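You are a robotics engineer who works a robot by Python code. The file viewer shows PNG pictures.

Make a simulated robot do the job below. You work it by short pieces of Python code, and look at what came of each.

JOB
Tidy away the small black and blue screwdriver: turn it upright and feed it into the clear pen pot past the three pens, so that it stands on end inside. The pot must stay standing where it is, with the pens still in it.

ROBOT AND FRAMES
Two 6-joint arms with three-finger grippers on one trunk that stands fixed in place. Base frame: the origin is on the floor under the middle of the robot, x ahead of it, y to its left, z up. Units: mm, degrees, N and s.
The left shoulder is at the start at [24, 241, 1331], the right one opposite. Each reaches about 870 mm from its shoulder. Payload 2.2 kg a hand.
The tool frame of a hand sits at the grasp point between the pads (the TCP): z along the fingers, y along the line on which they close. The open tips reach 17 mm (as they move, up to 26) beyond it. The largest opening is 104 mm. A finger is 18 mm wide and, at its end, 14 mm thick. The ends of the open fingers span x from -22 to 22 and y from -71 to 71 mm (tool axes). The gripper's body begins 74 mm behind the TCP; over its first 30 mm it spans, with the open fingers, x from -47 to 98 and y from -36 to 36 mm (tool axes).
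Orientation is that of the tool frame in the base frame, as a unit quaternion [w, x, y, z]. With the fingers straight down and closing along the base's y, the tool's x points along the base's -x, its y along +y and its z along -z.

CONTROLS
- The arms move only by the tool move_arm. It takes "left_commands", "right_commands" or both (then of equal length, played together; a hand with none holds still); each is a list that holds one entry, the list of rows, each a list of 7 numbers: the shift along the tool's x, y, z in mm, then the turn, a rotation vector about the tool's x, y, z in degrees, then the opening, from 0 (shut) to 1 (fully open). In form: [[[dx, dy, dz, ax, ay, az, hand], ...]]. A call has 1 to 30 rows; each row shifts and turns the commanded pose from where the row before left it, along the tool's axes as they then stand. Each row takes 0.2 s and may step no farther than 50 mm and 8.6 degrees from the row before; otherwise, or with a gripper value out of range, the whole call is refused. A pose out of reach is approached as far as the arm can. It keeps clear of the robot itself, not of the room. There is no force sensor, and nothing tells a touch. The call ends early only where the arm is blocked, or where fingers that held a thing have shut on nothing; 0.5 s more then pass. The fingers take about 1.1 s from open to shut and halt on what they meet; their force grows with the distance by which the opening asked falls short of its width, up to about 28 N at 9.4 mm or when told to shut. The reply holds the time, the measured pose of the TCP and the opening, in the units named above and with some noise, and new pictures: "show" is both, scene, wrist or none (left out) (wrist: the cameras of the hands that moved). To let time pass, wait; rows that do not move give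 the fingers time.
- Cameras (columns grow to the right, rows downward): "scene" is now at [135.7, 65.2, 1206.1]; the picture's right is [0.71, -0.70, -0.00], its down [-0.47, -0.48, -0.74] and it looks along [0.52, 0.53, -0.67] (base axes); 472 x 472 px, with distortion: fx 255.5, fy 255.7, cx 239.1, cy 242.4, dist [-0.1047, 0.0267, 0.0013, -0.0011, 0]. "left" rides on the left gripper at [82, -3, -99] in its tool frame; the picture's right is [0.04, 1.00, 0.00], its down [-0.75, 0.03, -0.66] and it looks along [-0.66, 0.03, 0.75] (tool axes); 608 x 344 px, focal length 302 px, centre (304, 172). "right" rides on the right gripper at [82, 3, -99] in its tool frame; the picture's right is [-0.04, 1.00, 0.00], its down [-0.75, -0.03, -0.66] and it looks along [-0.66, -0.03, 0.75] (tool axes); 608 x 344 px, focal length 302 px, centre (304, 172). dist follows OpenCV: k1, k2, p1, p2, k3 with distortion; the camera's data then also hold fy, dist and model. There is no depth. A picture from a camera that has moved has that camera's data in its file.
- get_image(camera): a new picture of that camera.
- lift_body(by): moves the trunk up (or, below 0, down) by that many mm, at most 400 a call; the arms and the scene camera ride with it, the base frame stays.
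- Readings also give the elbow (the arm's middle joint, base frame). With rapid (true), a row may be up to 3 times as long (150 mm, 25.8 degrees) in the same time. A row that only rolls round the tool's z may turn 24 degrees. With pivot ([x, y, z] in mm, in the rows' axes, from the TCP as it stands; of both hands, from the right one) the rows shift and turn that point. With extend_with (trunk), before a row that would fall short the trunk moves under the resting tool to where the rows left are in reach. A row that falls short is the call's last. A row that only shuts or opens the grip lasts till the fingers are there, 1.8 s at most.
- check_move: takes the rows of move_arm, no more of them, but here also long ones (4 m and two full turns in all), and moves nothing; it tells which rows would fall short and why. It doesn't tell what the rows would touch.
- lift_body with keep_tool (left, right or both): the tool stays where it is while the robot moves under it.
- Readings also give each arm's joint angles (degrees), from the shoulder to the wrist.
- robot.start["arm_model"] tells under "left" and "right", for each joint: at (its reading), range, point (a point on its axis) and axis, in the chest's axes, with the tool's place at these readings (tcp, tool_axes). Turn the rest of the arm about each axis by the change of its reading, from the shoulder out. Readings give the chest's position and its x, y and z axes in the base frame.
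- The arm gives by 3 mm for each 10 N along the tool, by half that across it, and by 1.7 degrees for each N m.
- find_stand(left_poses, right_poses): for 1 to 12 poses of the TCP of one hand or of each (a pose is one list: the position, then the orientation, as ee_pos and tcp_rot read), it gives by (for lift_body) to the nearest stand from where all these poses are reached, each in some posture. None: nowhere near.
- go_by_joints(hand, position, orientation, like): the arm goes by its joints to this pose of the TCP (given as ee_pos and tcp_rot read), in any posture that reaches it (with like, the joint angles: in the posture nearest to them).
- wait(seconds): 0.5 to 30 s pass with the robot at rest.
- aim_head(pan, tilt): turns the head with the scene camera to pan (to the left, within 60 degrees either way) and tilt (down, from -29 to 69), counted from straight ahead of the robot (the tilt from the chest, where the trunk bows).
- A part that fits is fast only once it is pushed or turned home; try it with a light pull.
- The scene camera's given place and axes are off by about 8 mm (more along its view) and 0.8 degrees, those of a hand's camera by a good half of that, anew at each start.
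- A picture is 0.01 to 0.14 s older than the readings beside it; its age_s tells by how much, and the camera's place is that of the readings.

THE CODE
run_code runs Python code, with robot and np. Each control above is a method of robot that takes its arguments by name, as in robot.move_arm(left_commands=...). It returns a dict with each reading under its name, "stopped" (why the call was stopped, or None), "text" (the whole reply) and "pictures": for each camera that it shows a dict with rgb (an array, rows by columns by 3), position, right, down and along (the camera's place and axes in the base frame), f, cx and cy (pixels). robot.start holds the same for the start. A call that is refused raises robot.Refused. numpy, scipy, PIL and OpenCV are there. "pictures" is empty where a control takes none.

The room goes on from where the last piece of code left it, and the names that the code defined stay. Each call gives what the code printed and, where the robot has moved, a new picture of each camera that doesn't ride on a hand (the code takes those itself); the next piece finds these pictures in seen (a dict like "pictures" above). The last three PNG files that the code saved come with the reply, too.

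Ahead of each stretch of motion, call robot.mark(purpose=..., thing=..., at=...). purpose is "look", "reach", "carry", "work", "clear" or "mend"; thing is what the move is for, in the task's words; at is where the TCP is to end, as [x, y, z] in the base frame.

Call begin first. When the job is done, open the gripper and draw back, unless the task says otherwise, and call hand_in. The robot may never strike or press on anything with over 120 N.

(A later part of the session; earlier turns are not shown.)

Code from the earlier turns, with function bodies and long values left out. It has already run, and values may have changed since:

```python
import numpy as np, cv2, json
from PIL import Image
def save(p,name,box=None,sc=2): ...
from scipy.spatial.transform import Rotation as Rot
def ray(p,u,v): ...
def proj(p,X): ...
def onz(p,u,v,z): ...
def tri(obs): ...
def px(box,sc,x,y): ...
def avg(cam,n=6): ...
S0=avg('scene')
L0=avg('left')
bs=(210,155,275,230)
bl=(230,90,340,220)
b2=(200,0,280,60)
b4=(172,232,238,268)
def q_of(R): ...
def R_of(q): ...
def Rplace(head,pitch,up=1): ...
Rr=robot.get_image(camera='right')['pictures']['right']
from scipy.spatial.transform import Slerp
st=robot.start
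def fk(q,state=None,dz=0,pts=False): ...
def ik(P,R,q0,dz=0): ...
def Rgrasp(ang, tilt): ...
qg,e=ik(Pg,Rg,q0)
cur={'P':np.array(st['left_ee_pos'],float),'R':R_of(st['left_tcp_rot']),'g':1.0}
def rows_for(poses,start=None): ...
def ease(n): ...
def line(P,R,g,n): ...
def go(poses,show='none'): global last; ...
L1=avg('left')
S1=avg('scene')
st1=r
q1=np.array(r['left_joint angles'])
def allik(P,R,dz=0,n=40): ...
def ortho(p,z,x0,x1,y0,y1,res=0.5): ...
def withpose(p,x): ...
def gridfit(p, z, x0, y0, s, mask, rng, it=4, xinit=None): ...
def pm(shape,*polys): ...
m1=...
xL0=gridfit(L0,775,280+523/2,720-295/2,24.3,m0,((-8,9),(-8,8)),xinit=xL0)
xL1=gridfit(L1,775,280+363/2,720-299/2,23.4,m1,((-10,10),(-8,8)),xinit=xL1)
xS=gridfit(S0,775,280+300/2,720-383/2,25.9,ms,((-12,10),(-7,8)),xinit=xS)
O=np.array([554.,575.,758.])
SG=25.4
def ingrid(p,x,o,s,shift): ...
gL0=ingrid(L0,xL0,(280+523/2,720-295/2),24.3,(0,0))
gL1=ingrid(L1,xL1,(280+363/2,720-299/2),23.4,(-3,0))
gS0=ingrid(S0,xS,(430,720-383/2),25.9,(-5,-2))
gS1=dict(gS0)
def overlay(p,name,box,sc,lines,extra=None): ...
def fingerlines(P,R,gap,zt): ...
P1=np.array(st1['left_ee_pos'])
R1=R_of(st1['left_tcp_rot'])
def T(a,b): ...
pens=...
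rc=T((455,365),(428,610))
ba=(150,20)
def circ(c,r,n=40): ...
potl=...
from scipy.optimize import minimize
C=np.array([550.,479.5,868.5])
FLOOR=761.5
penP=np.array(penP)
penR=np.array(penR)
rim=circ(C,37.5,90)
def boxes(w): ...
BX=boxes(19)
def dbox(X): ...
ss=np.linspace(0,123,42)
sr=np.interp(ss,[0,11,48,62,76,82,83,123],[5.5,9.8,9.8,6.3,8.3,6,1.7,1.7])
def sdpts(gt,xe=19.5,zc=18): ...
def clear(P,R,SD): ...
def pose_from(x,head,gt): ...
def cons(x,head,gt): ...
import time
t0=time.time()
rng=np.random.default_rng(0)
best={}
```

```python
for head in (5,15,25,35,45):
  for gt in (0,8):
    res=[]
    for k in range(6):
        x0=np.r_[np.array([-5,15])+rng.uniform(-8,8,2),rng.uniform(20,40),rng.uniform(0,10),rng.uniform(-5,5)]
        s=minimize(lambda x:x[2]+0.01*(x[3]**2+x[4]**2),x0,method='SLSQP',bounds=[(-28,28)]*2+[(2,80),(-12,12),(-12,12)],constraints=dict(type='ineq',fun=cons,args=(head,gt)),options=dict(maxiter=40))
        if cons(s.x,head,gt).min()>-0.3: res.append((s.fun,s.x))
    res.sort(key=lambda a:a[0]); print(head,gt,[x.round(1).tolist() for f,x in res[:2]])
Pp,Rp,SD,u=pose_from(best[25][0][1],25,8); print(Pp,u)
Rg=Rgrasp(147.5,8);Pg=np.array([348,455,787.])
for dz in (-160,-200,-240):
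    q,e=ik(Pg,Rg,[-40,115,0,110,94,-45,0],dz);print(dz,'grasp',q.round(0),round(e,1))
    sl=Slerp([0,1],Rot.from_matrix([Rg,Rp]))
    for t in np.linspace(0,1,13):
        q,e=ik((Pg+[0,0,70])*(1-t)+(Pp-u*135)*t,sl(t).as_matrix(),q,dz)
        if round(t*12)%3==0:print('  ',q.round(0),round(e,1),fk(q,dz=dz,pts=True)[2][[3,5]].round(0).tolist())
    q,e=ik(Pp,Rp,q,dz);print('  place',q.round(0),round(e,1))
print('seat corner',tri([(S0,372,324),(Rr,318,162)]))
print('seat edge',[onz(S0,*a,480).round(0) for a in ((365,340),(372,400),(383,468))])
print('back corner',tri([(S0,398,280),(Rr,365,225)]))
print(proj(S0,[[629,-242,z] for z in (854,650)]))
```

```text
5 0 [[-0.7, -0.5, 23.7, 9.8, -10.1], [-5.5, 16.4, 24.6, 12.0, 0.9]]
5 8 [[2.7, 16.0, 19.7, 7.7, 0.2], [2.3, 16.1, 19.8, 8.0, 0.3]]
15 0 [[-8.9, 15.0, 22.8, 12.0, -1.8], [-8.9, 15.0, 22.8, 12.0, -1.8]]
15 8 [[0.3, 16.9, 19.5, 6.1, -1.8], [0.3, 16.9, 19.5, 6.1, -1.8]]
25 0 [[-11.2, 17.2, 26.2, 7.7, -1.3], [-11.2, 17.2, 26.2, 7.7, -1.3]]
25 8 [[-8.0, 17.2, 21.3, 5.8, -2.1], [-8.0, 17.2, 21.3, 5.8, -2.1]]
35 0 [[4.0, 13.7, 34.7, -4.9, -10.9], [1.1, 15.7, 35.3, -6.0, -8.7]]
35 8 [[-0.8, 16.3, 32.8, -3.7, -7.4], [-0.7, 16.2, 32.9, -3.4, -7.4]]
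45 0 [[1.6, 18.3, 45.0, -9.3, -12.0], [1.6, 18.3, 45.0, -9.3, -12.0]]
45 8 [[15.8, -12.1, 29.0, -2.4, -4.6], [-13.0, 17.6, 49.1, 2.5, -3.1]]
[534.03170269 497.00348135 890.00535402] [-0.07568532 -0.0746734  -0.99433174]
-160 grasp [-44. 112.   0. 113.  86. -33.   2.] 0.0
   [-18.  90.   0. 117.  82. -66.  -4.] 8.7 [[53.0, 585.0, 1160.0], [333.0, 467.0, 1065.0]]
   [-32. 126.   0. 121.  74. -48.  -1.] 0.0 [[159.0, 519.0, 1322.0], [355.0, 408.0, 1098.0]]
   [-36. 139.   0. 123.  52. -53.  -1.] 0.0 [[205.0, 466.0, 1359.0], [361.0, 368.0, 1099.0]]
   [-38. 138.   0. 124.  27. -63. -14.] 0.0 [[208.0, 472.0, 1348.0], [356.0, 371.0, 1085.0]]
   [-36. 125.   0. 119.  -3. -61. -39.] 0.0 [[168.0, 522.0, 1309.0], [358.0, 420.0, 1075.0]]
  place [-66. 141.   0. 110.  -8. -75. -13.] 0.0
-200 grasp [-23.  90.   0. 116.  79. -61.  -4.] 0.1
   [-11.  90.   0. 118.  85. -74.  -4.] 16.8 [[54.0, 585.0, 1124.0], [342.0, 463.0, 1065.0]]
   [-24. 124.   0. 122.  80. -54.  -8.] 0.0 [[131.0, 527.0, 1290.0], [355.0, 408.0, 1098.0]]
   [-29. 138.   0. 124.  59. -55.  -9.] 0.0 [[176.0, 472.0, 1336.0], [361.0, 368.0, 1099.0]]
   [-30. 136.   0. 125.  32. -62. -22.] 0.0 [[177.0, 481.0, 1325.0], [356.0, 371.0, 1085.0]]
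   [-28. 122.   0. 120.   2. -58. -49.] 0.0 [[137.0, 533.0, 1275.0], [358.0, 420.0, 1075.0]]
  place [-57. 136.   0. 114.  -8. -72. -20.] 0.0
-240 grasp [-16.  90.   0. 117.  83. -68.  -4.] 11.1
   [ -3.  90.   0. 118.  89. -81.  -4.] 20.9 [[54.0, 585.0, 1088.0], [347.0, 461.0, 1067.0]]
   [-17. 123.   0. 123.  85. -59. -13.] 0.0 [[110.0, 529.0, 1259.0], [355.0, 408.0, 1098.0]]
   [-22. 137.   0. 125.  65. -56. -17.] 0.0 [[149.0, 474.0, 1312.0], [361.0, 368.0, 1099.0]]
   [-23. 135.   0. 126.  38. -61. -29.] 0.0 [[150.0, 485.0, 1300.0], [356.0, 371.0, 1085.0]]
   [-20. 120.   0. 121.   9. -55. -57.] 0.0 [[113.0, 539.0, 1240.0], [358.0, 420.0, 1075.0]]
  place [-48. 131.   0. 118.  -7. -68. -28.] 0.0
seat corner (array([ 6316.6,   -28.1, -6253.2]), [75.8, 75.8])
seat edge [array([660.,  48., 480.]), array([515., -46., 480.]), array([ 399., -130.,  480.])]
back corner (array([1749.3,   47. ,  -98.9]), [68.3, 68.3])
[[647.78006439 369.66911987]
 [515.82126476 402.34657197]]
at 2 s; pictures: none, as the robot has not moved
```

```python
Rg=Rgrasp(147.5,8);Pg=np.array([348,455,787.])
Pa=Pg-Rg[:,2]*58
qa,e=ik(Pa,Rg,qg);print(Pa,qa.round(0),e)
for t in np.linspace(0,1,9):
    p,R,pts=fk(q1*(1-t)+qa*t,pts=True);print(p.round(0),R[:,2].round(2),pts[3].round(0),pts[5].round(0))
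for head,x in ((15,[0.3,16.9,19.5,6.1,-1.8]),(22,[-5,17,21,6,-2])):
    Pp,Rp,SD,u=pose_from(np.array(x),head,8)
    q,e=ik(Pg,Rg,qa);print('grasp',q.round(0),fk(q,pts=True)[2][[3,4,5]].round(0).tolist())
    sl=Slerp([0,1],Rot.from_matrix([Rg,Rp]));print(np.degrees(Rot.from_matrix(Rg.T@Rp).magnitude()))
    for t in np.linspace(0,1,13):
        P=(Pg+[0,0,70])*(1-t)+(Pp-u*135)*t;R=sl(t).as_matrix()
        q,e=ik(P,R,q)
        if round(t*12)%2==0:print('  ',q.round(0),round(e,1),fk(q,pts=True)[2][[3,5]].round(0).tolist(),'tip',(P+R@SD[-1]).round(0))
    for s in (90,45,0):
        q,e=ik(Pp-u*s,Rp,q);print('  place',q.round(0),round(e,1),fk(q,pts=True)[2][[3,4,5]].round(0).tolist())
print('cup',onz(gS0,86,333,759).round(0),[onz(gS0,55,300,z).round(0) for z in (860,880,900)])
```

```text
[341.19211064 459.33710385 844.43554799] [-12.  49.   0. 102.  51. -77. -24.] 3.1673310077852016e-13
[347. 460. 880.] [ 0.  0. -1.] [ 251.  493. 1394.] [ 346.  460. 1092.]
[342. 501. 898.] [ 0.03  0.03 -1.  ] [ 198.  531. 1395.] [ 335.  495. 1110.]
[332. 531. 908.] [ 0.06  0.05 -1.  ] [ 145.  560. 1382.] [ 320.  521. 1120.]
[321. 550. 908.] [ 0.08  0.06 -1.  ] [  94.  578. 1355.] [ 305.  538. 1120.]
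[312. 557. 901.] [ 0.09  0.05 -0.99] [  51.  585. 1315.] [ 293.  545. 1112.]
[307. 551. 887.] [ 0.1   0.04 -0.99] [  18.  580. 1266.] [ 286.  543. 1098.]
[310. 532. 871.] [ 0.11  0.01 -0.99] [-1.000e+00  5.640e+02  1.211e+03] [ 287.  530. 1082.]
[322. 501. 855.] [ 0.11 -0.03 -0.99] [  -6.  537. 1156.] [ 298.  507. 1066.]
[341. 459. 844.] [ 0.12 -0.07 -0.99] [   3.  501. 1104.] [ 316.  475. 1055.]
grasp [ -8.  39.   0.  92.  43. -76. -32.] [[12.0, 458.0, 1062.0], [110.0, 475.0, 1026.0], [323.0, 471.0, 997.0]]
143.709937711401
   [-11.  49.   0. 103.  51. -80. -23.] 0.0 [[9.0, 502.0, 1105.0], [323.0, 471.0, 1067.0]] tip [437. 398. 839.]
   [ -5.  42.   0. 107.  30. -89. -40.] 0.0 [[30.0, 470.0, 1072.0], [345.0, 428.0, 1090.0]] tip [454. 390. 851.]
   [ -2.  35.   0. 110.  11. -89. -61.] 0.0 [[41.0, 439.0, 1048.0], [352.0, 394.0, 1098.0]] tip [467. 393. 860.]
   [ -2.  32.   0. 111.  -2. -80. -80.] 0.0 [[42.0, 421.0, 1037.0], [351.0, 377.0, 1095.0]] tip [482. 407. 867.]
   [ -3.  32.   0. 110. -10. -66. -96.] 0.0 [[36.0, 424.0, 1038.0], [347.0, 381.0, 1086.0]] tip [502. 433. 876.]
   [  -4.   36.    0.  107.  -12.  -48. -110.] 0.0 [[32.0, 444.0, 1051.0], [347.0, 407.0, 1077.0]] tip [528. 467. 892.]
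   [  -2.   42.    0.  100.   -7.  -28. -127.] 0.0 [[39.0, 470.0, 1073.0], [357.0, 452.0, 1074.0]] tip [563. 504. 915.]
  place [  -3.   37.    0.   95.  -14.  -23. -125.] 0.0 [[36.0, 447.0, 1054.0], [138.0, 460.0, 1029.0], [353.0, 450.0, 1029.0]]
  place [  -3.   32.    0.   88.  -24.  -16. -120.] 0.0 [[36.0, 425.0, 1039.0], [134.0, 443.0, 1004.0], [349.0, 447.0, 985.0]]
  place [  -2.   28.    0.   80.  -43.  -10. -104.] 0.0 [[41.0, 405.0, 1027.0], [134.0, 427.0, 981.0], [345.0, 445.0, 940.0]]
grasp [ -8.  39.   0.  92.  43. -76. -32.] [[12.0, 458.0, 1062.0], [110.0, 475.0, 1026.0], [323.0, 471.0, 997.0]]
138.64864247053083
   [-11.  49.   0. 103.  51. -80. -23.] 0.0 [[9.0, 502.0, 1105.0], [323.0, 471.0, 1067.0]] tip [437. 398. 839.]
   [ -4.  41.   0. 107.  30. -90. -39.] 0.0 [[32.0, 469.0, 1071.0], [347.0, 427.0, 1091.0]] tip [453. 391. 851.]
   [ -1.  34.   0. 109.  10. -92. -60.] 0.0 [[47.0, 434.0, 1045.0], [358.0, 392.0, 1100.0]] tip [467. 395. 859.]
   [  0.  30.   0. 110.  -5. -85. -80.] 0.0 [[50.0, 412.0, 1032.0], [359.0, 371.0, 1098.0]] tip [481. 410. 866.]
   [ -1.  29.   0. 110. -14. -71. -96.] 0.0 [[45.0, 409.0, 1030.0], [355.0, 370.0, 1090.0]] tip [499. 436. 877.]
   [  -2.   33.    0.  108.  -17.  -55. -109.] 0.0 [[39.0, 426.0, 1040.0], [353.0, 390.0, 1080.0]] tip [524. 469. 893.]
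   [  -2.   38.    0.  103.  -16.  -36. -122.] 0.0 [[41.0, 454.0, 1060.0], [358.0, 430.0, 1075.0]] tip [556. 506. 917.]
  place [  -3.   34.    0.   97.  -23.  -30. -118.] 0.0 [[36.0, 432.0, 1043.0], [139.0, 441.0, 1022.0], [354.0, 427.0, 1031.0]]
  place [  -3.   29.    0.   91.  -33.  -24. -112.] 0.0 [[35.0, 410.0, 1030.0], [135.0, 424.0, 998.0], [350.0, 423.0, 986.0]]
  place [  -2.   26.    0.   83.  -48.  -19. -100.] 0.0 [[40.0, 390.0, 1019.0], [134.0, 408.0, 976.0], [347.0, 420.0, 941.0]]
cup [ 90. 419. 759.] [array([ 84., 427., 860.]), array([ 87., 406., 880.]), array([ 90., 384., 900.])]
at 2 s; pictures: none, as the robot has not moved
```

```python
robot.mark(purpose='reach',thing='small black and blue screwdriver',at=[float(v) for v in Pg])
try:
    r=robot.go_by_joints(hand='left',position=[float(v) for v in Pa],orientation=[float(v) for v in q_of(Rg)],like=[float(v) for v in qa])
    print(r['text']); cur.update(P=Pa.copy(),R=Rg.copy())
    st2=r; L2=avg('left');S2=avg('scene'); save(L2,'l2.png')
except robot.Refused as e: print('refused',e)
```

```text
time: 5.5
left_ee_pos: [342.3, 459.7, 844.2]
left_tcp_rot: [0.066, 0.277, 0.958, -0.017]
left_finger_gap: 52.4
left_joint angles: [-12.0, 48.7, 0.0, 101.5, 50.4, -77.7, -24.2]
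left_elbow: [3.5, 496.0, 1102.2]
right_ee_pos: [629.0, -242.1, 854.1]
right_tcp_rot: [0.0, 0.0, 1.0, 0.0]
right_finger_gap: 104.0
right_joint angles: [56.6, 0.0, 0.0, 22.1, 0.0, -78.0, 0.0]
right_elbow: [325.3, -239.7, 1163.0]
trunk travel left (down, up): [-523.0, 219.0]
chest position: [4.4, 0.6, 1330.0]
chest axes: [[0.9999, 0.0, -0.015], [0.0, 1.0, -0.0001], [0.015, 0.0001, 0.9999]]
head pan, tilt: [45.4, 42.2]
at 5 s; pictures: scene, l2.png
```

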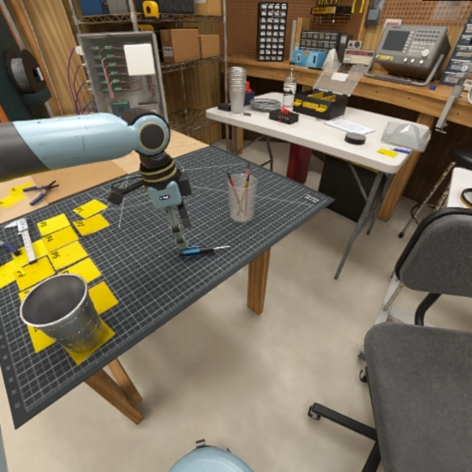

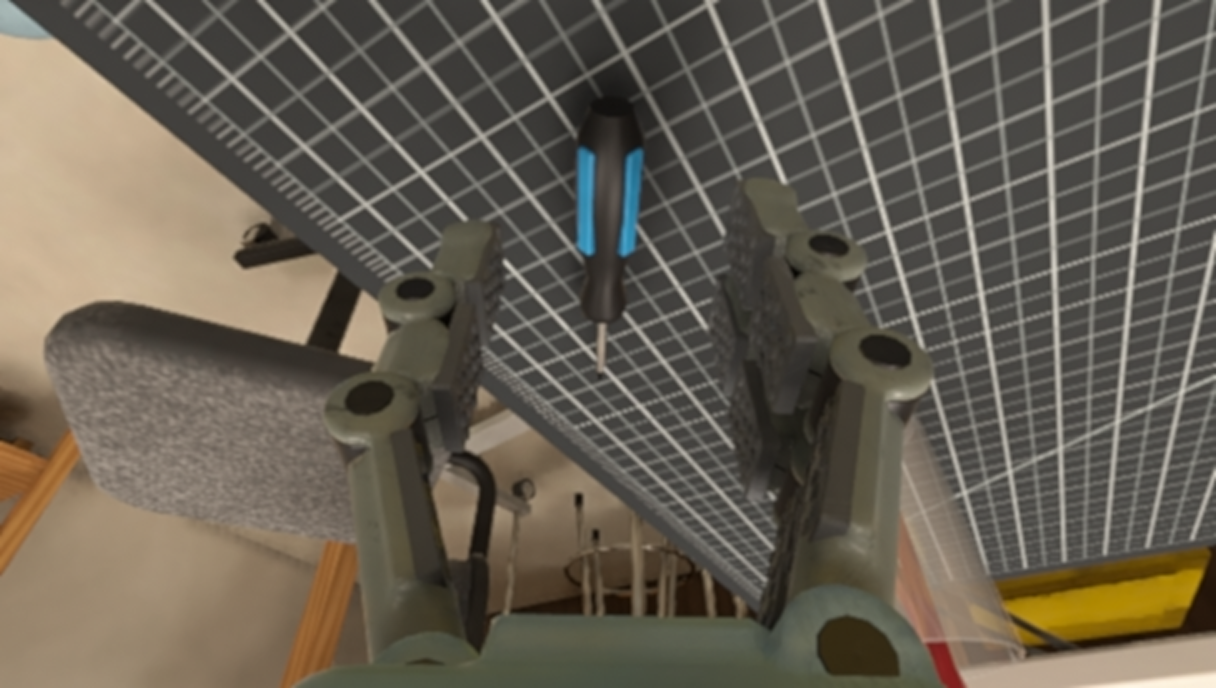

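```python
xL2=gridfit(L2,758,O[0],O[1],SG,m1,((-12,2),(-8,6)))
gL2=withpose(L2,xL2); gS2=dict(gS0);gS2['rgb']=S2['rgb']
P2=np.array(st2['left_ee_pos']);R2=R_of(st2['left_tcp_rot'])
for n,a in dict(end=(611,106),b0L=(576,150),b0R=(645,151),b1L=(577,250),b1R=(636,251),neck=(603,321),tip=(601,370),tip2=(600,379)).items():
    X=onz(gL2,*px((0,0),2,*a),767.7); print(n,X.round(1),(R2.T@(X-P2)).round(1),(Rg.T@(X-Pg)).round(1))
overlay(gL2,'a.png',(150,20,480,260),4,fingerlines(P2,R2,52.4,25)+[(l,(0,255,0)) for l,c in fingerlines(Pg,Rg,19,26) if len(l)==5])
overlay(gS2,'b.png',(155,190,240,270),12,fingerlines(P2,R2,52.4,25))
```

```text
91 0.084 [-1.44 -0.36 -0.98  0.03 -0.24 -0.12]
end [332.6 464.7 767.7] [21.2 -1.2 74.3] [20.7 -0.  16.6]
b0L [339.3 448.8 767.7] [  7.2 -11.1  76.2] [ 6.7 -9.9 18.6]
b0R [349.9 466.5 767.7] [ 7.6  9.5 76.2] [ 7.2 10.7 18.5]
b1L [372.  428.4 767.7] [-31.1 -10.9  81.4] [-31.5  -9.5  23.9]
b1R [382.7 445.9 767.7] [-30.7   9.5  81.5] [-31.1  10.9  23.9]
neck [407.5 417.9 767.7] [-66.3  -0.9  86.3] [-66.7   0.7  28.9]
tip [433.5 401.6 767.7] [-96.7  -0.8  90.5] [-97.1   0.9  33.1]
tip2 [438.7 398.  767.7] [-103.    -1.1   91.4] [-103.4    0.6   34. ]
at 5 s; pictures: a.png, b.png
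```

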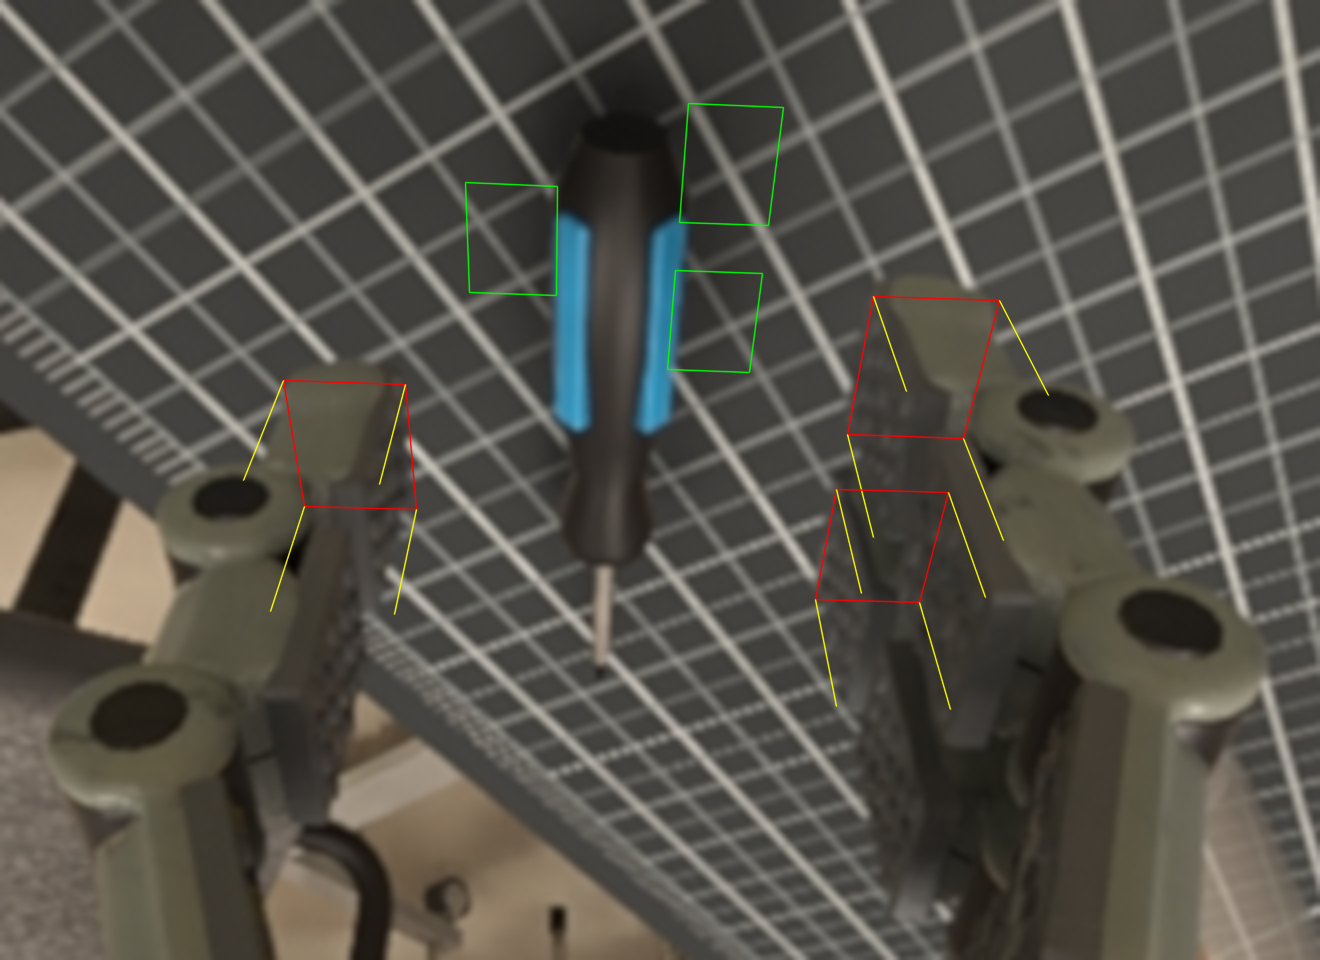

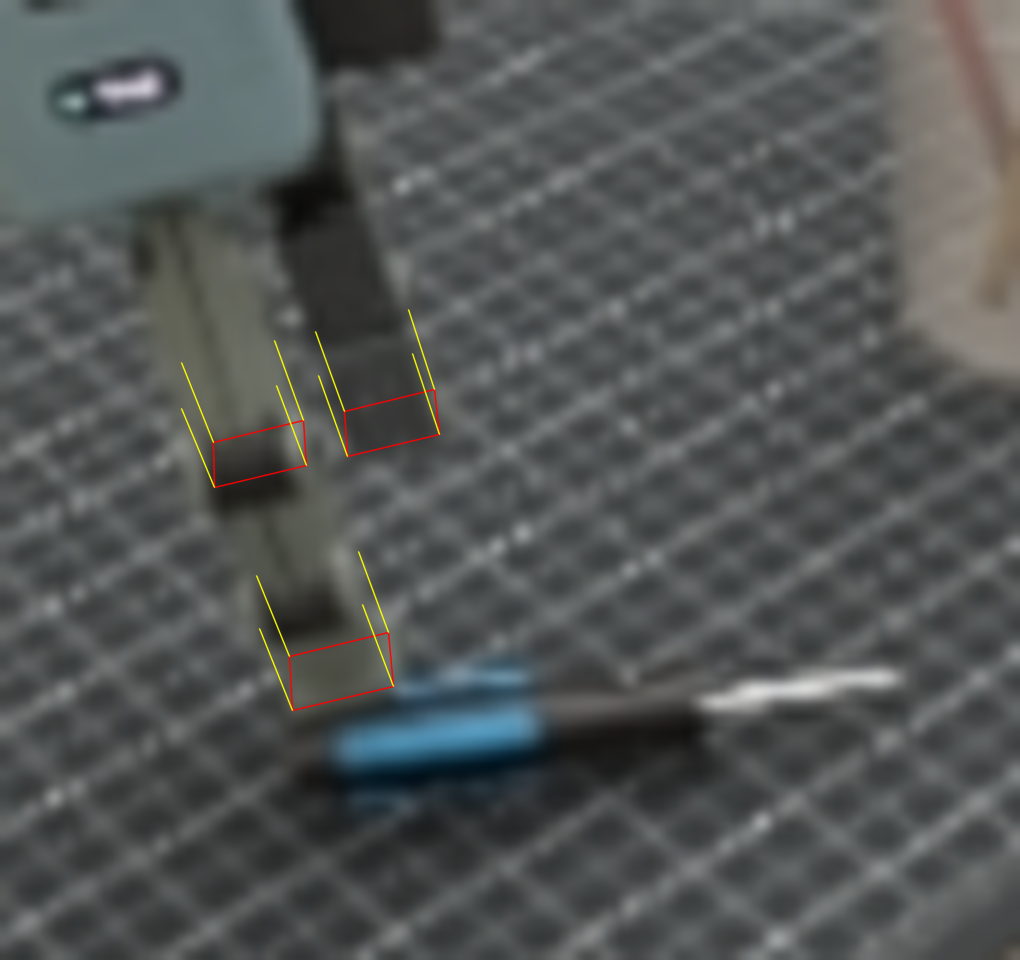

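```python
Rg=Rgrasp(147.7,6)
Pg=np.array([333.8,465.3,769.2])-Rg@np.array([22.5,0,17.2]);print(Pg)
robot.mark(purpose='reach',thing='small black and blue screwdriver',at=[float(v) for v in Pg])
poses=line(Pg,Rg,0.38,6)+[(Pg,Rg,0.38),(Pg,Rg,0.0)]
r=go(poses)
st3=r; L3=avg('left');S3=avg('scene'); save(L3,'l3.png'); save(S3,'s3.png',(140,170,270,280),7)
```

```text
[351.19451908 454.30364151 788.65766702]
stopped None t 7.8 pos [351.8, 454.4, 790.4] aim [351.2 454.3 788.7] rot err [ 0.33  0.05 -0.13] gap 19.3 q [-6.1, 37.7, 0.0, 91.4, 40.5, -79.1, -32.1] chest [4.2, 0.5, 1330.0]
at 8 s; pictures: scene, l3.png, s3.png
```

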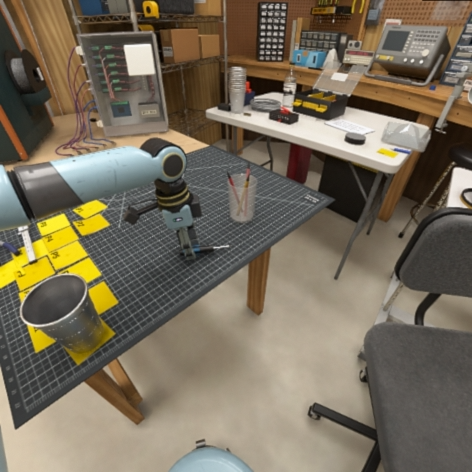

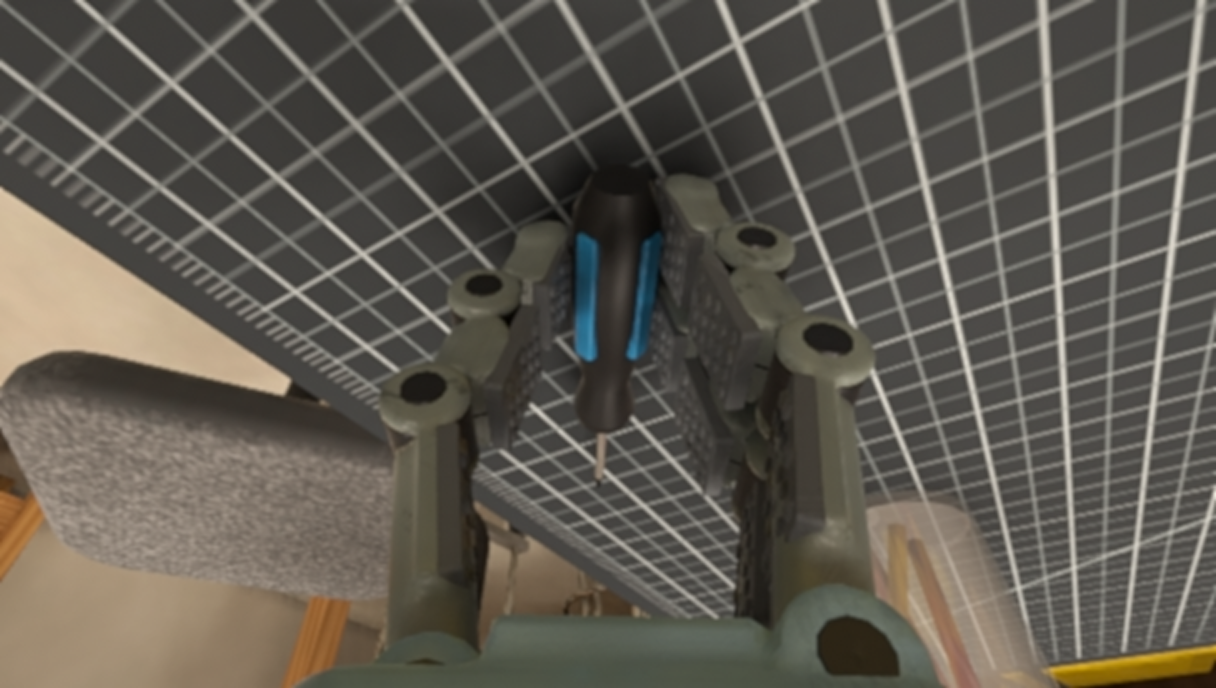

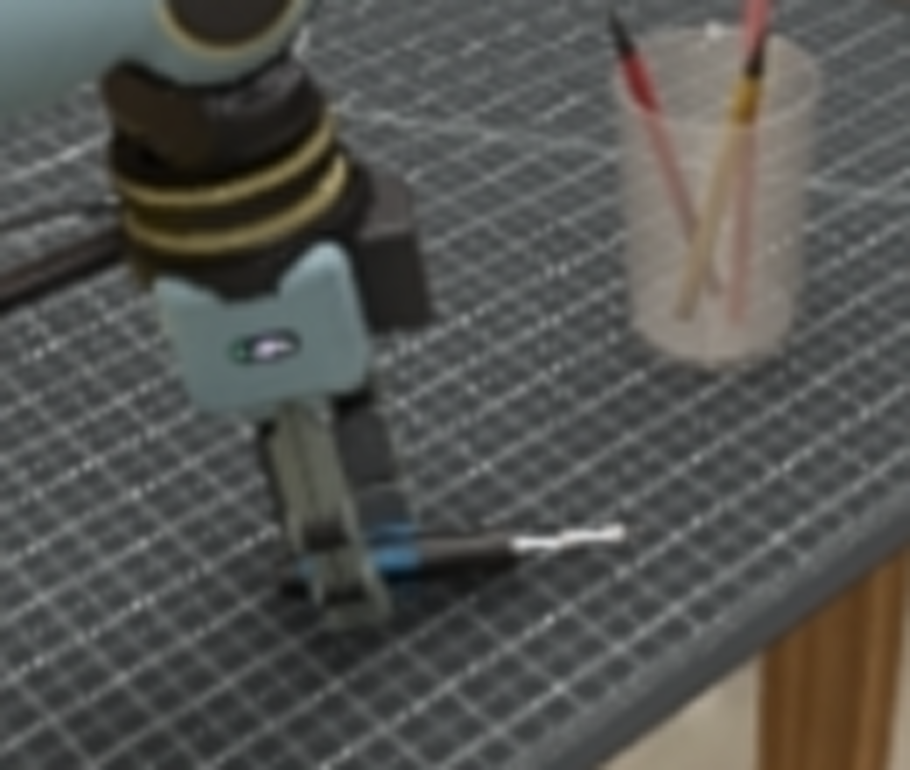

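```python
robot.mark(purpose='carry',thing='small black and blue screwdriver',at=[535,497,895])
r=go(line(Pg+[6,0,60],Rg,0.0,5))
st4=r; L4=avg('left');S4=avg('scene'); save(L4,'l4.png',(160,60,460,320),4); save(S4,'s4.png',(160,195,240,255),14)
```

```text
stopped None t 9.2 pos [358.8, 455.1, 848.1] aim [357.2 454.3 848.7] rot err [-0.15  0.07 -0.04] gap 19.3 q [-6.6, 44.7, 0.0, 99.5, 46.8, -84.0, -25.9] chest [4.4, 0.7, 1330.0]
at 9 s; pictures: scene, l4.png, s4.png
```

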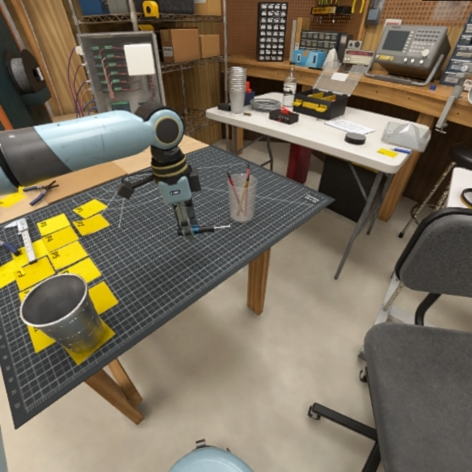

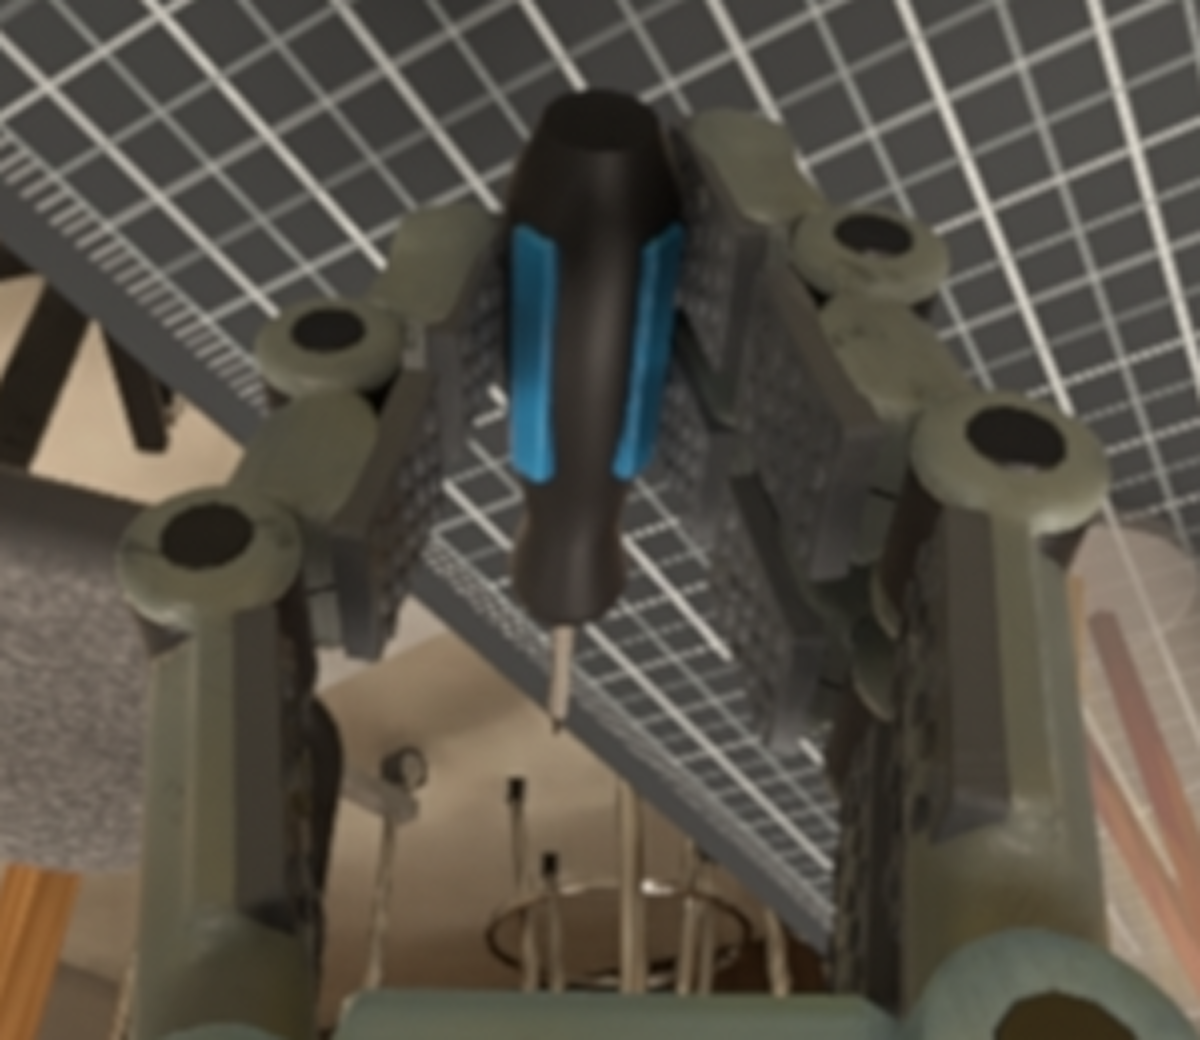

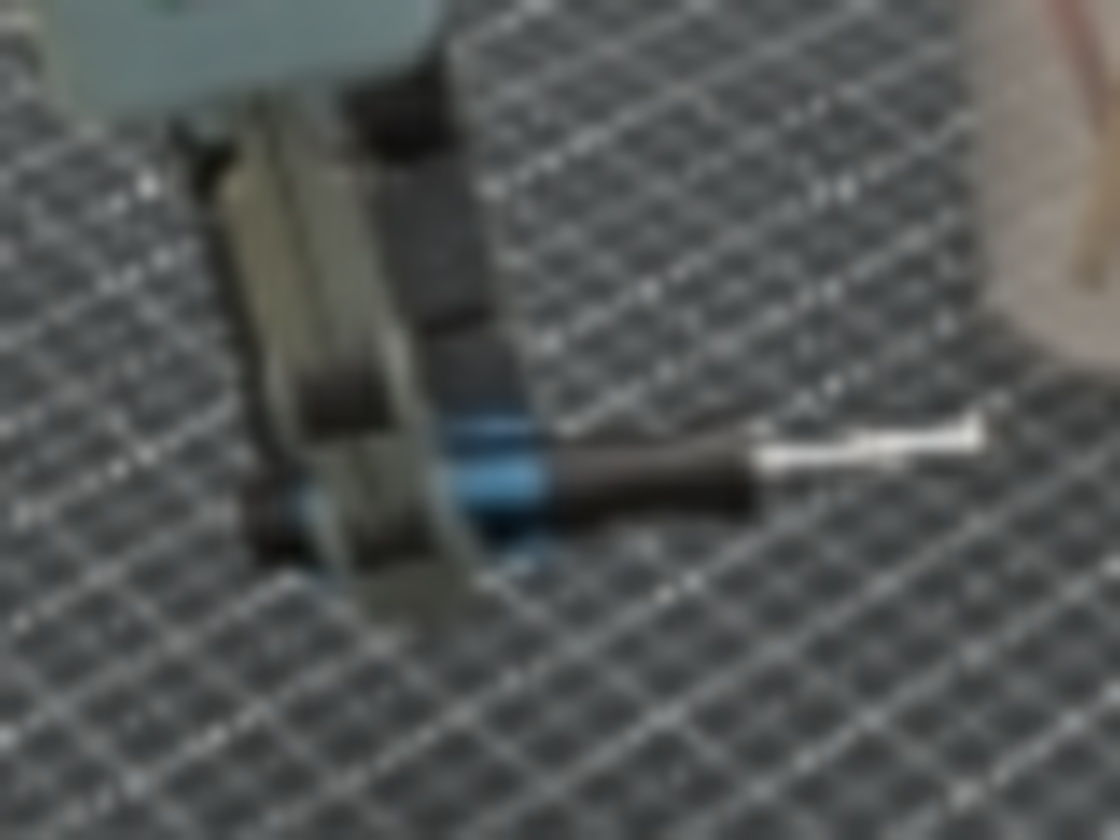

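```python
m4=pm(L1['rgb'].shape,[(100,0),(600,0),(600,240),(505,240),(440,130),(380,70),(250,70),(215,100)])
xL4=gridfit(L4,758,O[0],O[1],SG,m4,((-12,2),(-8,6)))
gL4=withpose(L4,xL4); gS4=dict(gS0);gS4['rgb']=S4['rgb']
OFF=np.array([0.5,0.4,1.5])   # robot frame = grid frame + OFF
P4=np.array(st4['left_ee_pos'])-OFF;R4=R_of(st4['left_tcp_rot'])
out={}
for n,a,b in (('end',(250,520),(596,120)),('neck',(757,458),(565,615)),('tip',(985,433),(558,717))):
    X,e=tri([(gS4,*px((160,195),14,*a)),(gL4,*px((160,60),4,*b))]);out[n]=R4.T@(X-P4);print(n,X,e,out[n].round(1))
def ontool(p,P,R,u,v,x):
    o,d=ray(p,u,v);o=R.T@(o-P);d=R.T@d;return (o+d*(x-o[0])/d[0]).round(1)
for n,b,x in (('th knob1',(328,332),10),('th knob1 out',(256,345),9),('th knob2',(207,535),10),('th knob2 out',(118,555),9),('th pad2',(365,540),8),('th tip',(470,205),9),('f knob1',(873,235),22),('f k1 out',(947,258),22),('f knob2',(1015,438),22),('f k2 out',(1110,470),22),('f pad2',(850,420),22),('f tip',(720,110),22)):
    print(n,ontool(gL4,P4,R4,*px((160,60),4,*b),x))
```

```text
85 0.081 [-0.19  0.14 -1.3  -0.1  -0.21 -0.14]
end [339.6 467.6 826.6] [0.8, 0.8] [24.7  1.  17.5]
neck [407.5 422.5 829.8] [1.4, 1.4] [-56.7  -0.8  22.9]
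tip [438.6 403.4 827.3] [0.1, 0.1] [-92.7  -0.3  29.2]
th knob1 [ 10.  -26.    0.1]
th knob1 out [  9.  -33.1  -1.1]
th knob2 [ 10.  -31.6 -28.9]
th knob2 out [  9.  -38.7 -30.4]
th pad2 [  8.  -18.9 -27. ]
th tip [  9.  -13.5  27.9]
f knob1 [22.  27.4  2. ]
f k1 out [22.  33.7 -1.7]
f knob2 [ 22.   32.9 -27.9]
f k2 out [ 22.   39.3 -31.4]
f pad2 [ 22.   20.2 -26.2]
f tip [22.  14.9 28.1]
at 9 s; pictures: none, as the robot has not moved
```

```python
def boxes2():
    B=[]
    for sg,hx in ((-1,9),(1,22)):
        for (z0,z1,ya,yb,ex) in ((8,27,9.5,31,0),(-8,8,13,37,1),(-20,-8,15,38,0),(-38,-20,18.5,42,1),(-74,-38,19,38,0)):
            y=sorted([sg*ya,sg*yb]); B.append(([-hx-ex,y[0],z0],[hx+ex,y[1],z1]))
    B.append(([-47,-36,-140],[98,36,-74]))
    return np.array(B,float)
BX=boxes2()
E=np.array([24.5,0.8,17.5]);Tp=np.array([-99.,-0.6,29.3]); ut=(Tp-E)/np.linalg.norm(Tp-E)
def sdpts(gt): return E+(ss/123)[:,None]*(Tp-E),ut
sr=np.interp(ss,[0,13,51,63,77,84,85,123],[5.5,10.2,10.2,6.5,8.5,6,1.7,1.7])
def cons(x,head,gt):
    P,R,SD,u=pose_from(x,head,gt)
    return np.min([clear(P-u*s,R,SD) for s in (0,15,30,50)],0)-[5,3.5,2.5,3.5]
for head in (0,10,15,20,25,30):
    res=[]
    for k in range(8):
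        x0=np.r_[np.array([-2,12])+rng.uniform(-10,10,2),rng.uniform(20,40),rng.uniform(0,10),rng.uniform(-5,5)]
        s=minimize(lambda x:x[2]+0.01*(x[3]**2+x[4]**2),x0,method='SLSQP',bounds=[(-28,28)]*2+[(2,80),(-14,14),(-14,14)],constraints=dict(type='ineq',fun=cons,args=(head,5.5)),options=dict(maxiter=40))
        if cons(s.x,head,5.5).min()>-0.3: res.append((s.fun,s.x))
    res.sort(key=lambda a:a[0]); best[head]=res; print(head,[(x.round(1).tolist(),(cons(x,head,5.5)+[5,3.5,2.5,3.5]).round(1).tolist()) for f,x in res[:2]])
```

```text
0 [([2.1, 0.6, 28.2, 7.9, -12.8], [5.0, 3.5, 2.5, 4.4]), ([-2.9, 16.8, 30.4, 12.1, -1.7], [5.0, 8.6, 2.5, 3.5])]
10 [([-11.6, 15.6, 28.6, 11.7, -3.5], [5.0, 6.5, 2.5, 3.5]), ([-11.7, 15.6, 28.6, 11.8, -3.5], [5.0, 6.4, 2.5, 3.5])]
15 [([-10.4, 15.7, 31.3, 7.9, -3.9], [5.0, 9.8, 2.5, 3.5]), ([-10.4, 15.7, 31.3, 7.9, -3.9], [5.0, 9.8, 2.5, 3.5])]
20 [([6.8, 7.6, 33.8, -3.6, -14.0], [5.0, 5.8, 2.5, 3.7]), ([-8.6, 16.1, 36.2, 3.7, -4.3], [5.0, 12.4, 2.5, 3.5])]
25 [([7.3, -23.2, 34.0, -0.2, -1.9], [5.0, 3.5, 6.7, 3.5]), ([2.9, -5.2, 39.0, 1.7, 9.0], [6.1, 3.8, 2.6, 9.6])]
30 [([17.0, -19.8, 33.5, -1.5, -4.0], [5.0, 3.5, 9.1, 3.5]), ([6.9, -23.4, 33.7, -2.4, -2.8], [5.0, 3.5, 3.1, 3.5])]
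at 9 s; pictures: none, as the robot has not moved
```

```python
for head in (4,7,10):
    s=minimize(lambda x:x[2]+0.005*(x[3]**2+x[4]**2),best[10][0][1],method='SLSQP',bounds=[(-28,28)]*2+[(2,80),(-18,18),(-14,14)],constraints=dict(type='ineq',fun=cons,args=(head,5.5)),options=dict(maxiter=60))
    best[(head,'b')]=s.x;print(head,s.x.round(1),(cons(s.x,head,5.5)+[5,3.5,2.5,3.5]).round(1))
HEAD=8; xs=(best[(7,'b')]*2+best[(10,'b')])/3
Pp,Rp,SD,u=pose_from(xs,HEAD,5.5);print(Pp,u,cons(xs,HEAD,5.5))
Ppi=Pp-u*85+[0,0,25]+OFF
def carry(n=28):
    t=np.arange(1,n+1)-.5; v=np.minimum(1,np.minimum(t/5,(n-t)/6)); s=np.cumsum(v)/v.sum()
    sl=Slerp([0,1],Rot.from_matrix([cur['R'],Rp])); A=cur['P'];D=Ppi
    B=A+[10,10,90];Cc=D+[-45,0,75]
    return [((1-k)**3*A+3*k*(1-k)**2*B+3*k*k*(1-k)*Cc+k**3*D,sl(min(k,1)).as_matrix(),0.0) for k in s]
poses=carry(26); q=np.array(st4['left_joint angles'])
for i,(P,R,g) in enumerate(poses):
    q,e=ik(P,R,q)
    X=SD@R.T+P-OFF
    if i%2: print(i,P.round(0),'tip',X[-1].round(0),q.round(0),round(e,1),clear(P-OFF,R,SD)[:3].round(0),np.linalg.norm(X[:,None]-rim[None],axis=2).min().round(0))
for s in (60,30,0):
    q,e=ik(Pp-u*s,Rp,q);print('  place',q.round(0),round(e,1),fk(q,pts=True)[2][[3,4,5]].round(0).tolist())
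rows=np.array(rows_for(poses));print(np.linalg.norm(rows[:,:3],axis=1).max(),np.linalg.norm(rows[:,3:6],axis=1).max())
print(robot.check_move(left_commands=[rows_for(poses+[(Pp+OFF-u*85,Rp,0.),(Pp+OFF,Rp,0.)])])['text'])
```

```text
4 [-12.8  16.3  29.1  16.6  -2.3] [5.  5.  2.5 3.5]
7 [-12.2  15.8  27.6  13.4  -3.1] [5.  4.9 2.5 3.5]
10 [-12.4  15.5  28.5  12.3  -3.4] [5.  6.1 2.5 3.5]
[540.707999   500.60317919 892.49776033] [-0.21787768 -0.0756246  -0.97304174] [0.00309233 1.7329206  0.05755149 0.24355213]
1 [358. 455. 854.] tip [441. 397. 833.] [ -7.  45.   0. 101.  45. -85. -27.] 0.0 [109. 114. 109.] 105.0
3 [362. 457. 870.] tip [439. 392. 845.] [ -7.  45.   0. 105.  40. -87. -31.] 0.0 [108. 108. 112.] 106.0
5 [373. 462. 898.] tip [438. 389. 865.] [ -6.  44.   0. 110.  32. -90. -39.] 0.0 [ 97.  98. 110.] 107.0
7 [390. 468. 926.] tip [443. 389. 884.] [ -5.  43.   0. 114.  24. -92. -49.] 0.0 [80. 88. 99.] 102.0
9 [412. 475. 954.] tip [451. 395. 900.] [ -4.  42.   0. 117.  17. -91. -61.] 0.0 [68. 89. 82.] 96.0
11 [436. 482. 979.] tip [462. 405. 914.] [ -3.  42.   0. 117.  11. -87. -73.] 0.0 [70. 98. 69.] 89.0
13 [461. 489. 999.] tip [477. 419. 924.] [ -2.  43.   0. 117.   7. -80. -84.] 0.0 [ 74. 106.  62.] 80.0
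15 [ 487.  495. 1014.] tip [493. 435. 929.] [ -2.  44.   0. 115.   5. -70. -95.] 0.0 [ 82. 115.  46.] 69.0
17 [ 512.  501. 1022.] tip [511. 454. 928.] [  -3.   45.    0.  112.    4.  -58. -105.] 0.0 [ 92. 122.  33.] 61.0
19 [ 534.  505. 1022.] tip [530. 474. 922.] [  -3.   45.    0.  107.    4.  -45. -117.] 0.0 [ 95. 124.  30.] 56.0
21 [ 550.  507. 1014.] tip [545. 490. 910.] [  -3.   45.    0.  101.    7.  -33. -129.] 0.0 [ 83. 115.  31.] 49.0
23 [ 557.  507. 1005.] tip [554. 499. 901.] [  -2.   44.    0.   97.   12.  -26. -140.] 0.0 [ 73. 105.  29.] 37.0
25 [ 560.  507. 1002.] tip [556. 502. 897.] [  -2.   44.    0.   96.   14.  -23. -145.] 0.0 [ 69. 102.  25.] 32.0
  place [  -2.   39.    0.   90.   13.  -17. -149.] 0.0 [[40.0, 456.0, 1061.0], [140.0, 476.0, 1031.0], [355.0, 477.0, 1018.0]]
  place [  -3.   36.    0.   86.   12.  -13. -151.] 0.0 [[37.0, 444.0, 1051.0], [134.0, 466.0, 1015.0], [348.0, 475.0, 989.0]]
  place [  -3.   33.    0.   82.   13.   -9. -155.] 0.0 [[37.0, 431.0, 1042.0], [130.0, 455.0, 999.0], [342.0, 473.0, 960.0]]
17.82965359332508 7.1310816653106865
every row is in reach
at 9 s; pictures: scene
```

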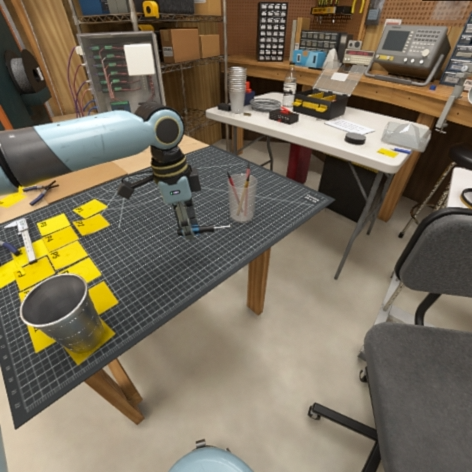

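```python
robot.mark(purpose='carry',thing='small black and blue screwdriver',at=[float(v) for v in Pp+OFF])
r=go(poses)
st5=r; L5=avg('left');S5=avg('scene')
gS5=dict(gS0);gS5['rgb']=S5['rgb']
P5=np.array(r['left_ee_pos'])-OFF;R5=R_of(r['left_tcp_rot'])
gL5=withpose(L5,np.r_[-OFF,0,0,0])
sdl=[(SD[[0,-1]]@R5.T+P5,(255,0,255))]
overlay(gL5,'a.png',(0,0,608,344),2,potl+sdl); overlay(gS5,'b.png',(180,95,290,230),8,potl+sdl)
```

```text
stopped None t 14.9 pos [561.6, 507.3, 1001.2] aim [ 559.7  507.4 1001.7] rot err [-0.02  0.1  -0.06] gap 19.3 q [-1.7, 44.1, 0.0, 95.5, 14.9, -23.1, -145.9] chest [4.6, 0.7, 1330.0]
at 15 s; pictures: scene, a.png, b.png
```

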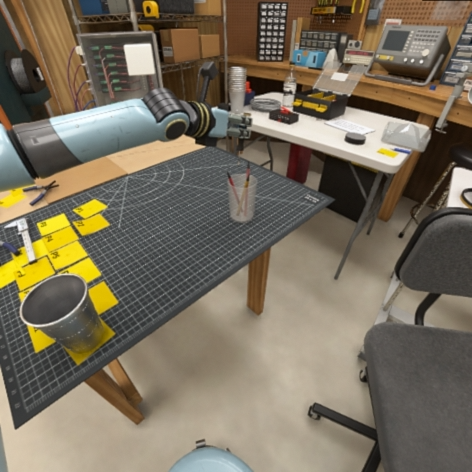

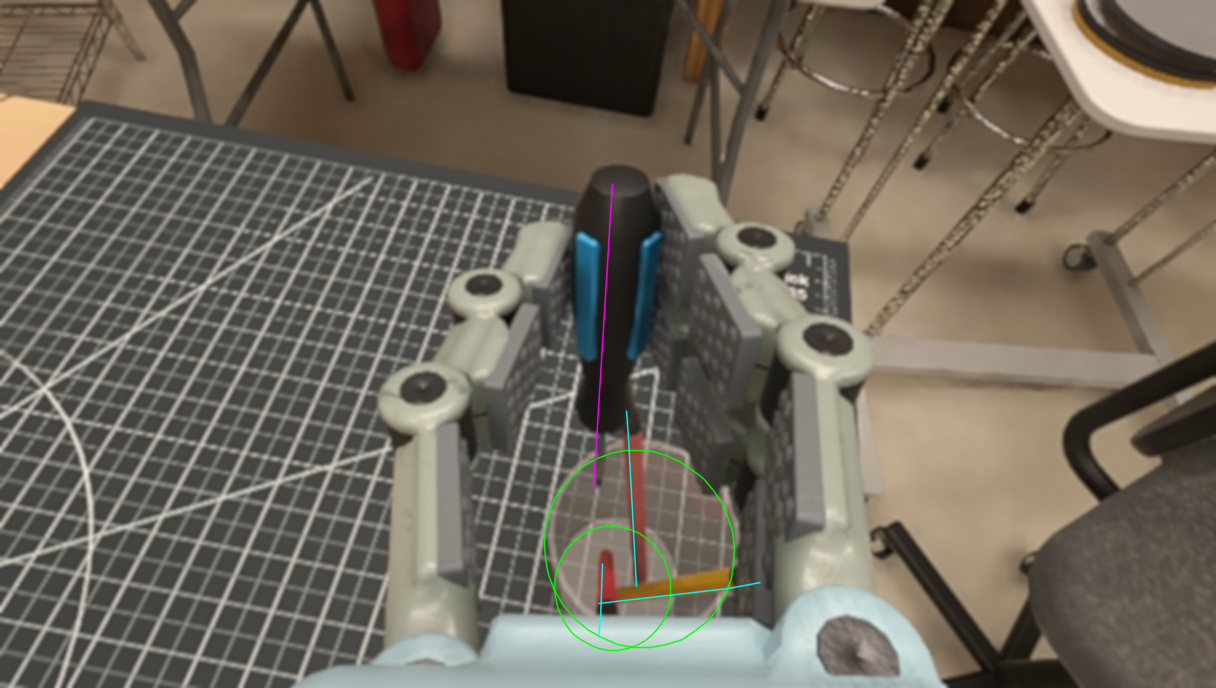

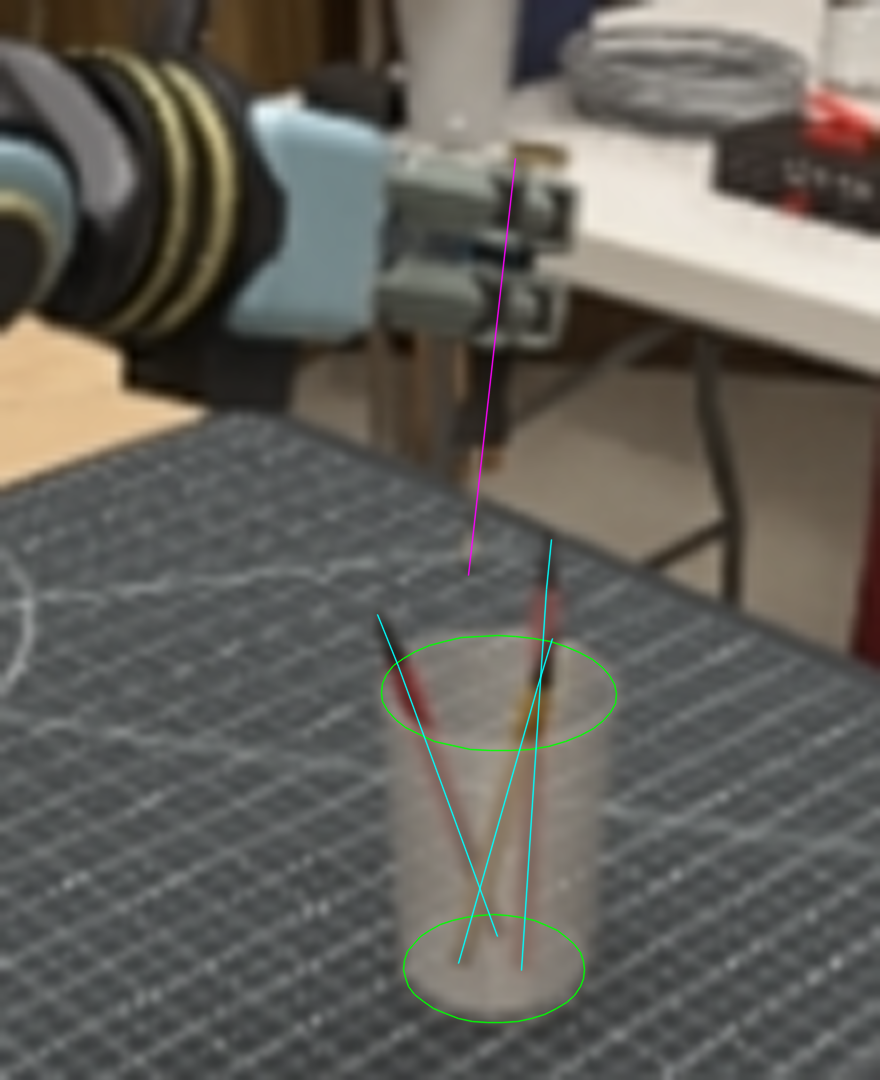

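```python
m5=pm(L5['rgb'].shape,[(45,65),(265,105),(215,140),(182,195),(185,300),(60,330),(55,200),(5,160),(5,110)])
xL5=gridfit(L5,758,O[0],O[1],SG,m5,((-4,10),(-8,8))); gL5=withpose(L5,xL5)
def camR(p): return Rot.from_matrix(np.array([p['right'],p['down'],p['along']]).T).as_matrix()
Rct=camR(gL4).T@R4; pct=camR(gL4).T@(P4-gL4['position'])
def toolpose(g): return g['position']+camR(g)@pct, camR(g)@Rct
P5,R5=toolpose(gL5)
print('tool in grid',P5.round(1),'cmd-actual',(cur['P']-P5).round(1),np.degrees(Rot.from_matrix(R5@cur['R'].T).as_rotvec()).round(2))
sdl=[(SD[[0,-1]]@R5.T+P5,(255,0,255))]
print('tip',sdl[0][0][1].round(1))
overlay(gL5,'a.png',(240,170,400,320),6,potl+sdl+[(SD[[0,-1]]@Rp.T+Pp,(255,255,0))]); overlay(gS5,'b.png',(180,95,290,230),8,potl+sdl)
```

```text
137 0.073 [-2.39  1.1  -3.03  0.02  0.19 -0.06]
tool in grid [559.  506.9 997.9] cmd-actual [0.7 0.6 3.8] [-0.07  0.17 -0.04]
tip [555.8 501.3 894.8]
at 15 s; pictures: a.png, b.png
```

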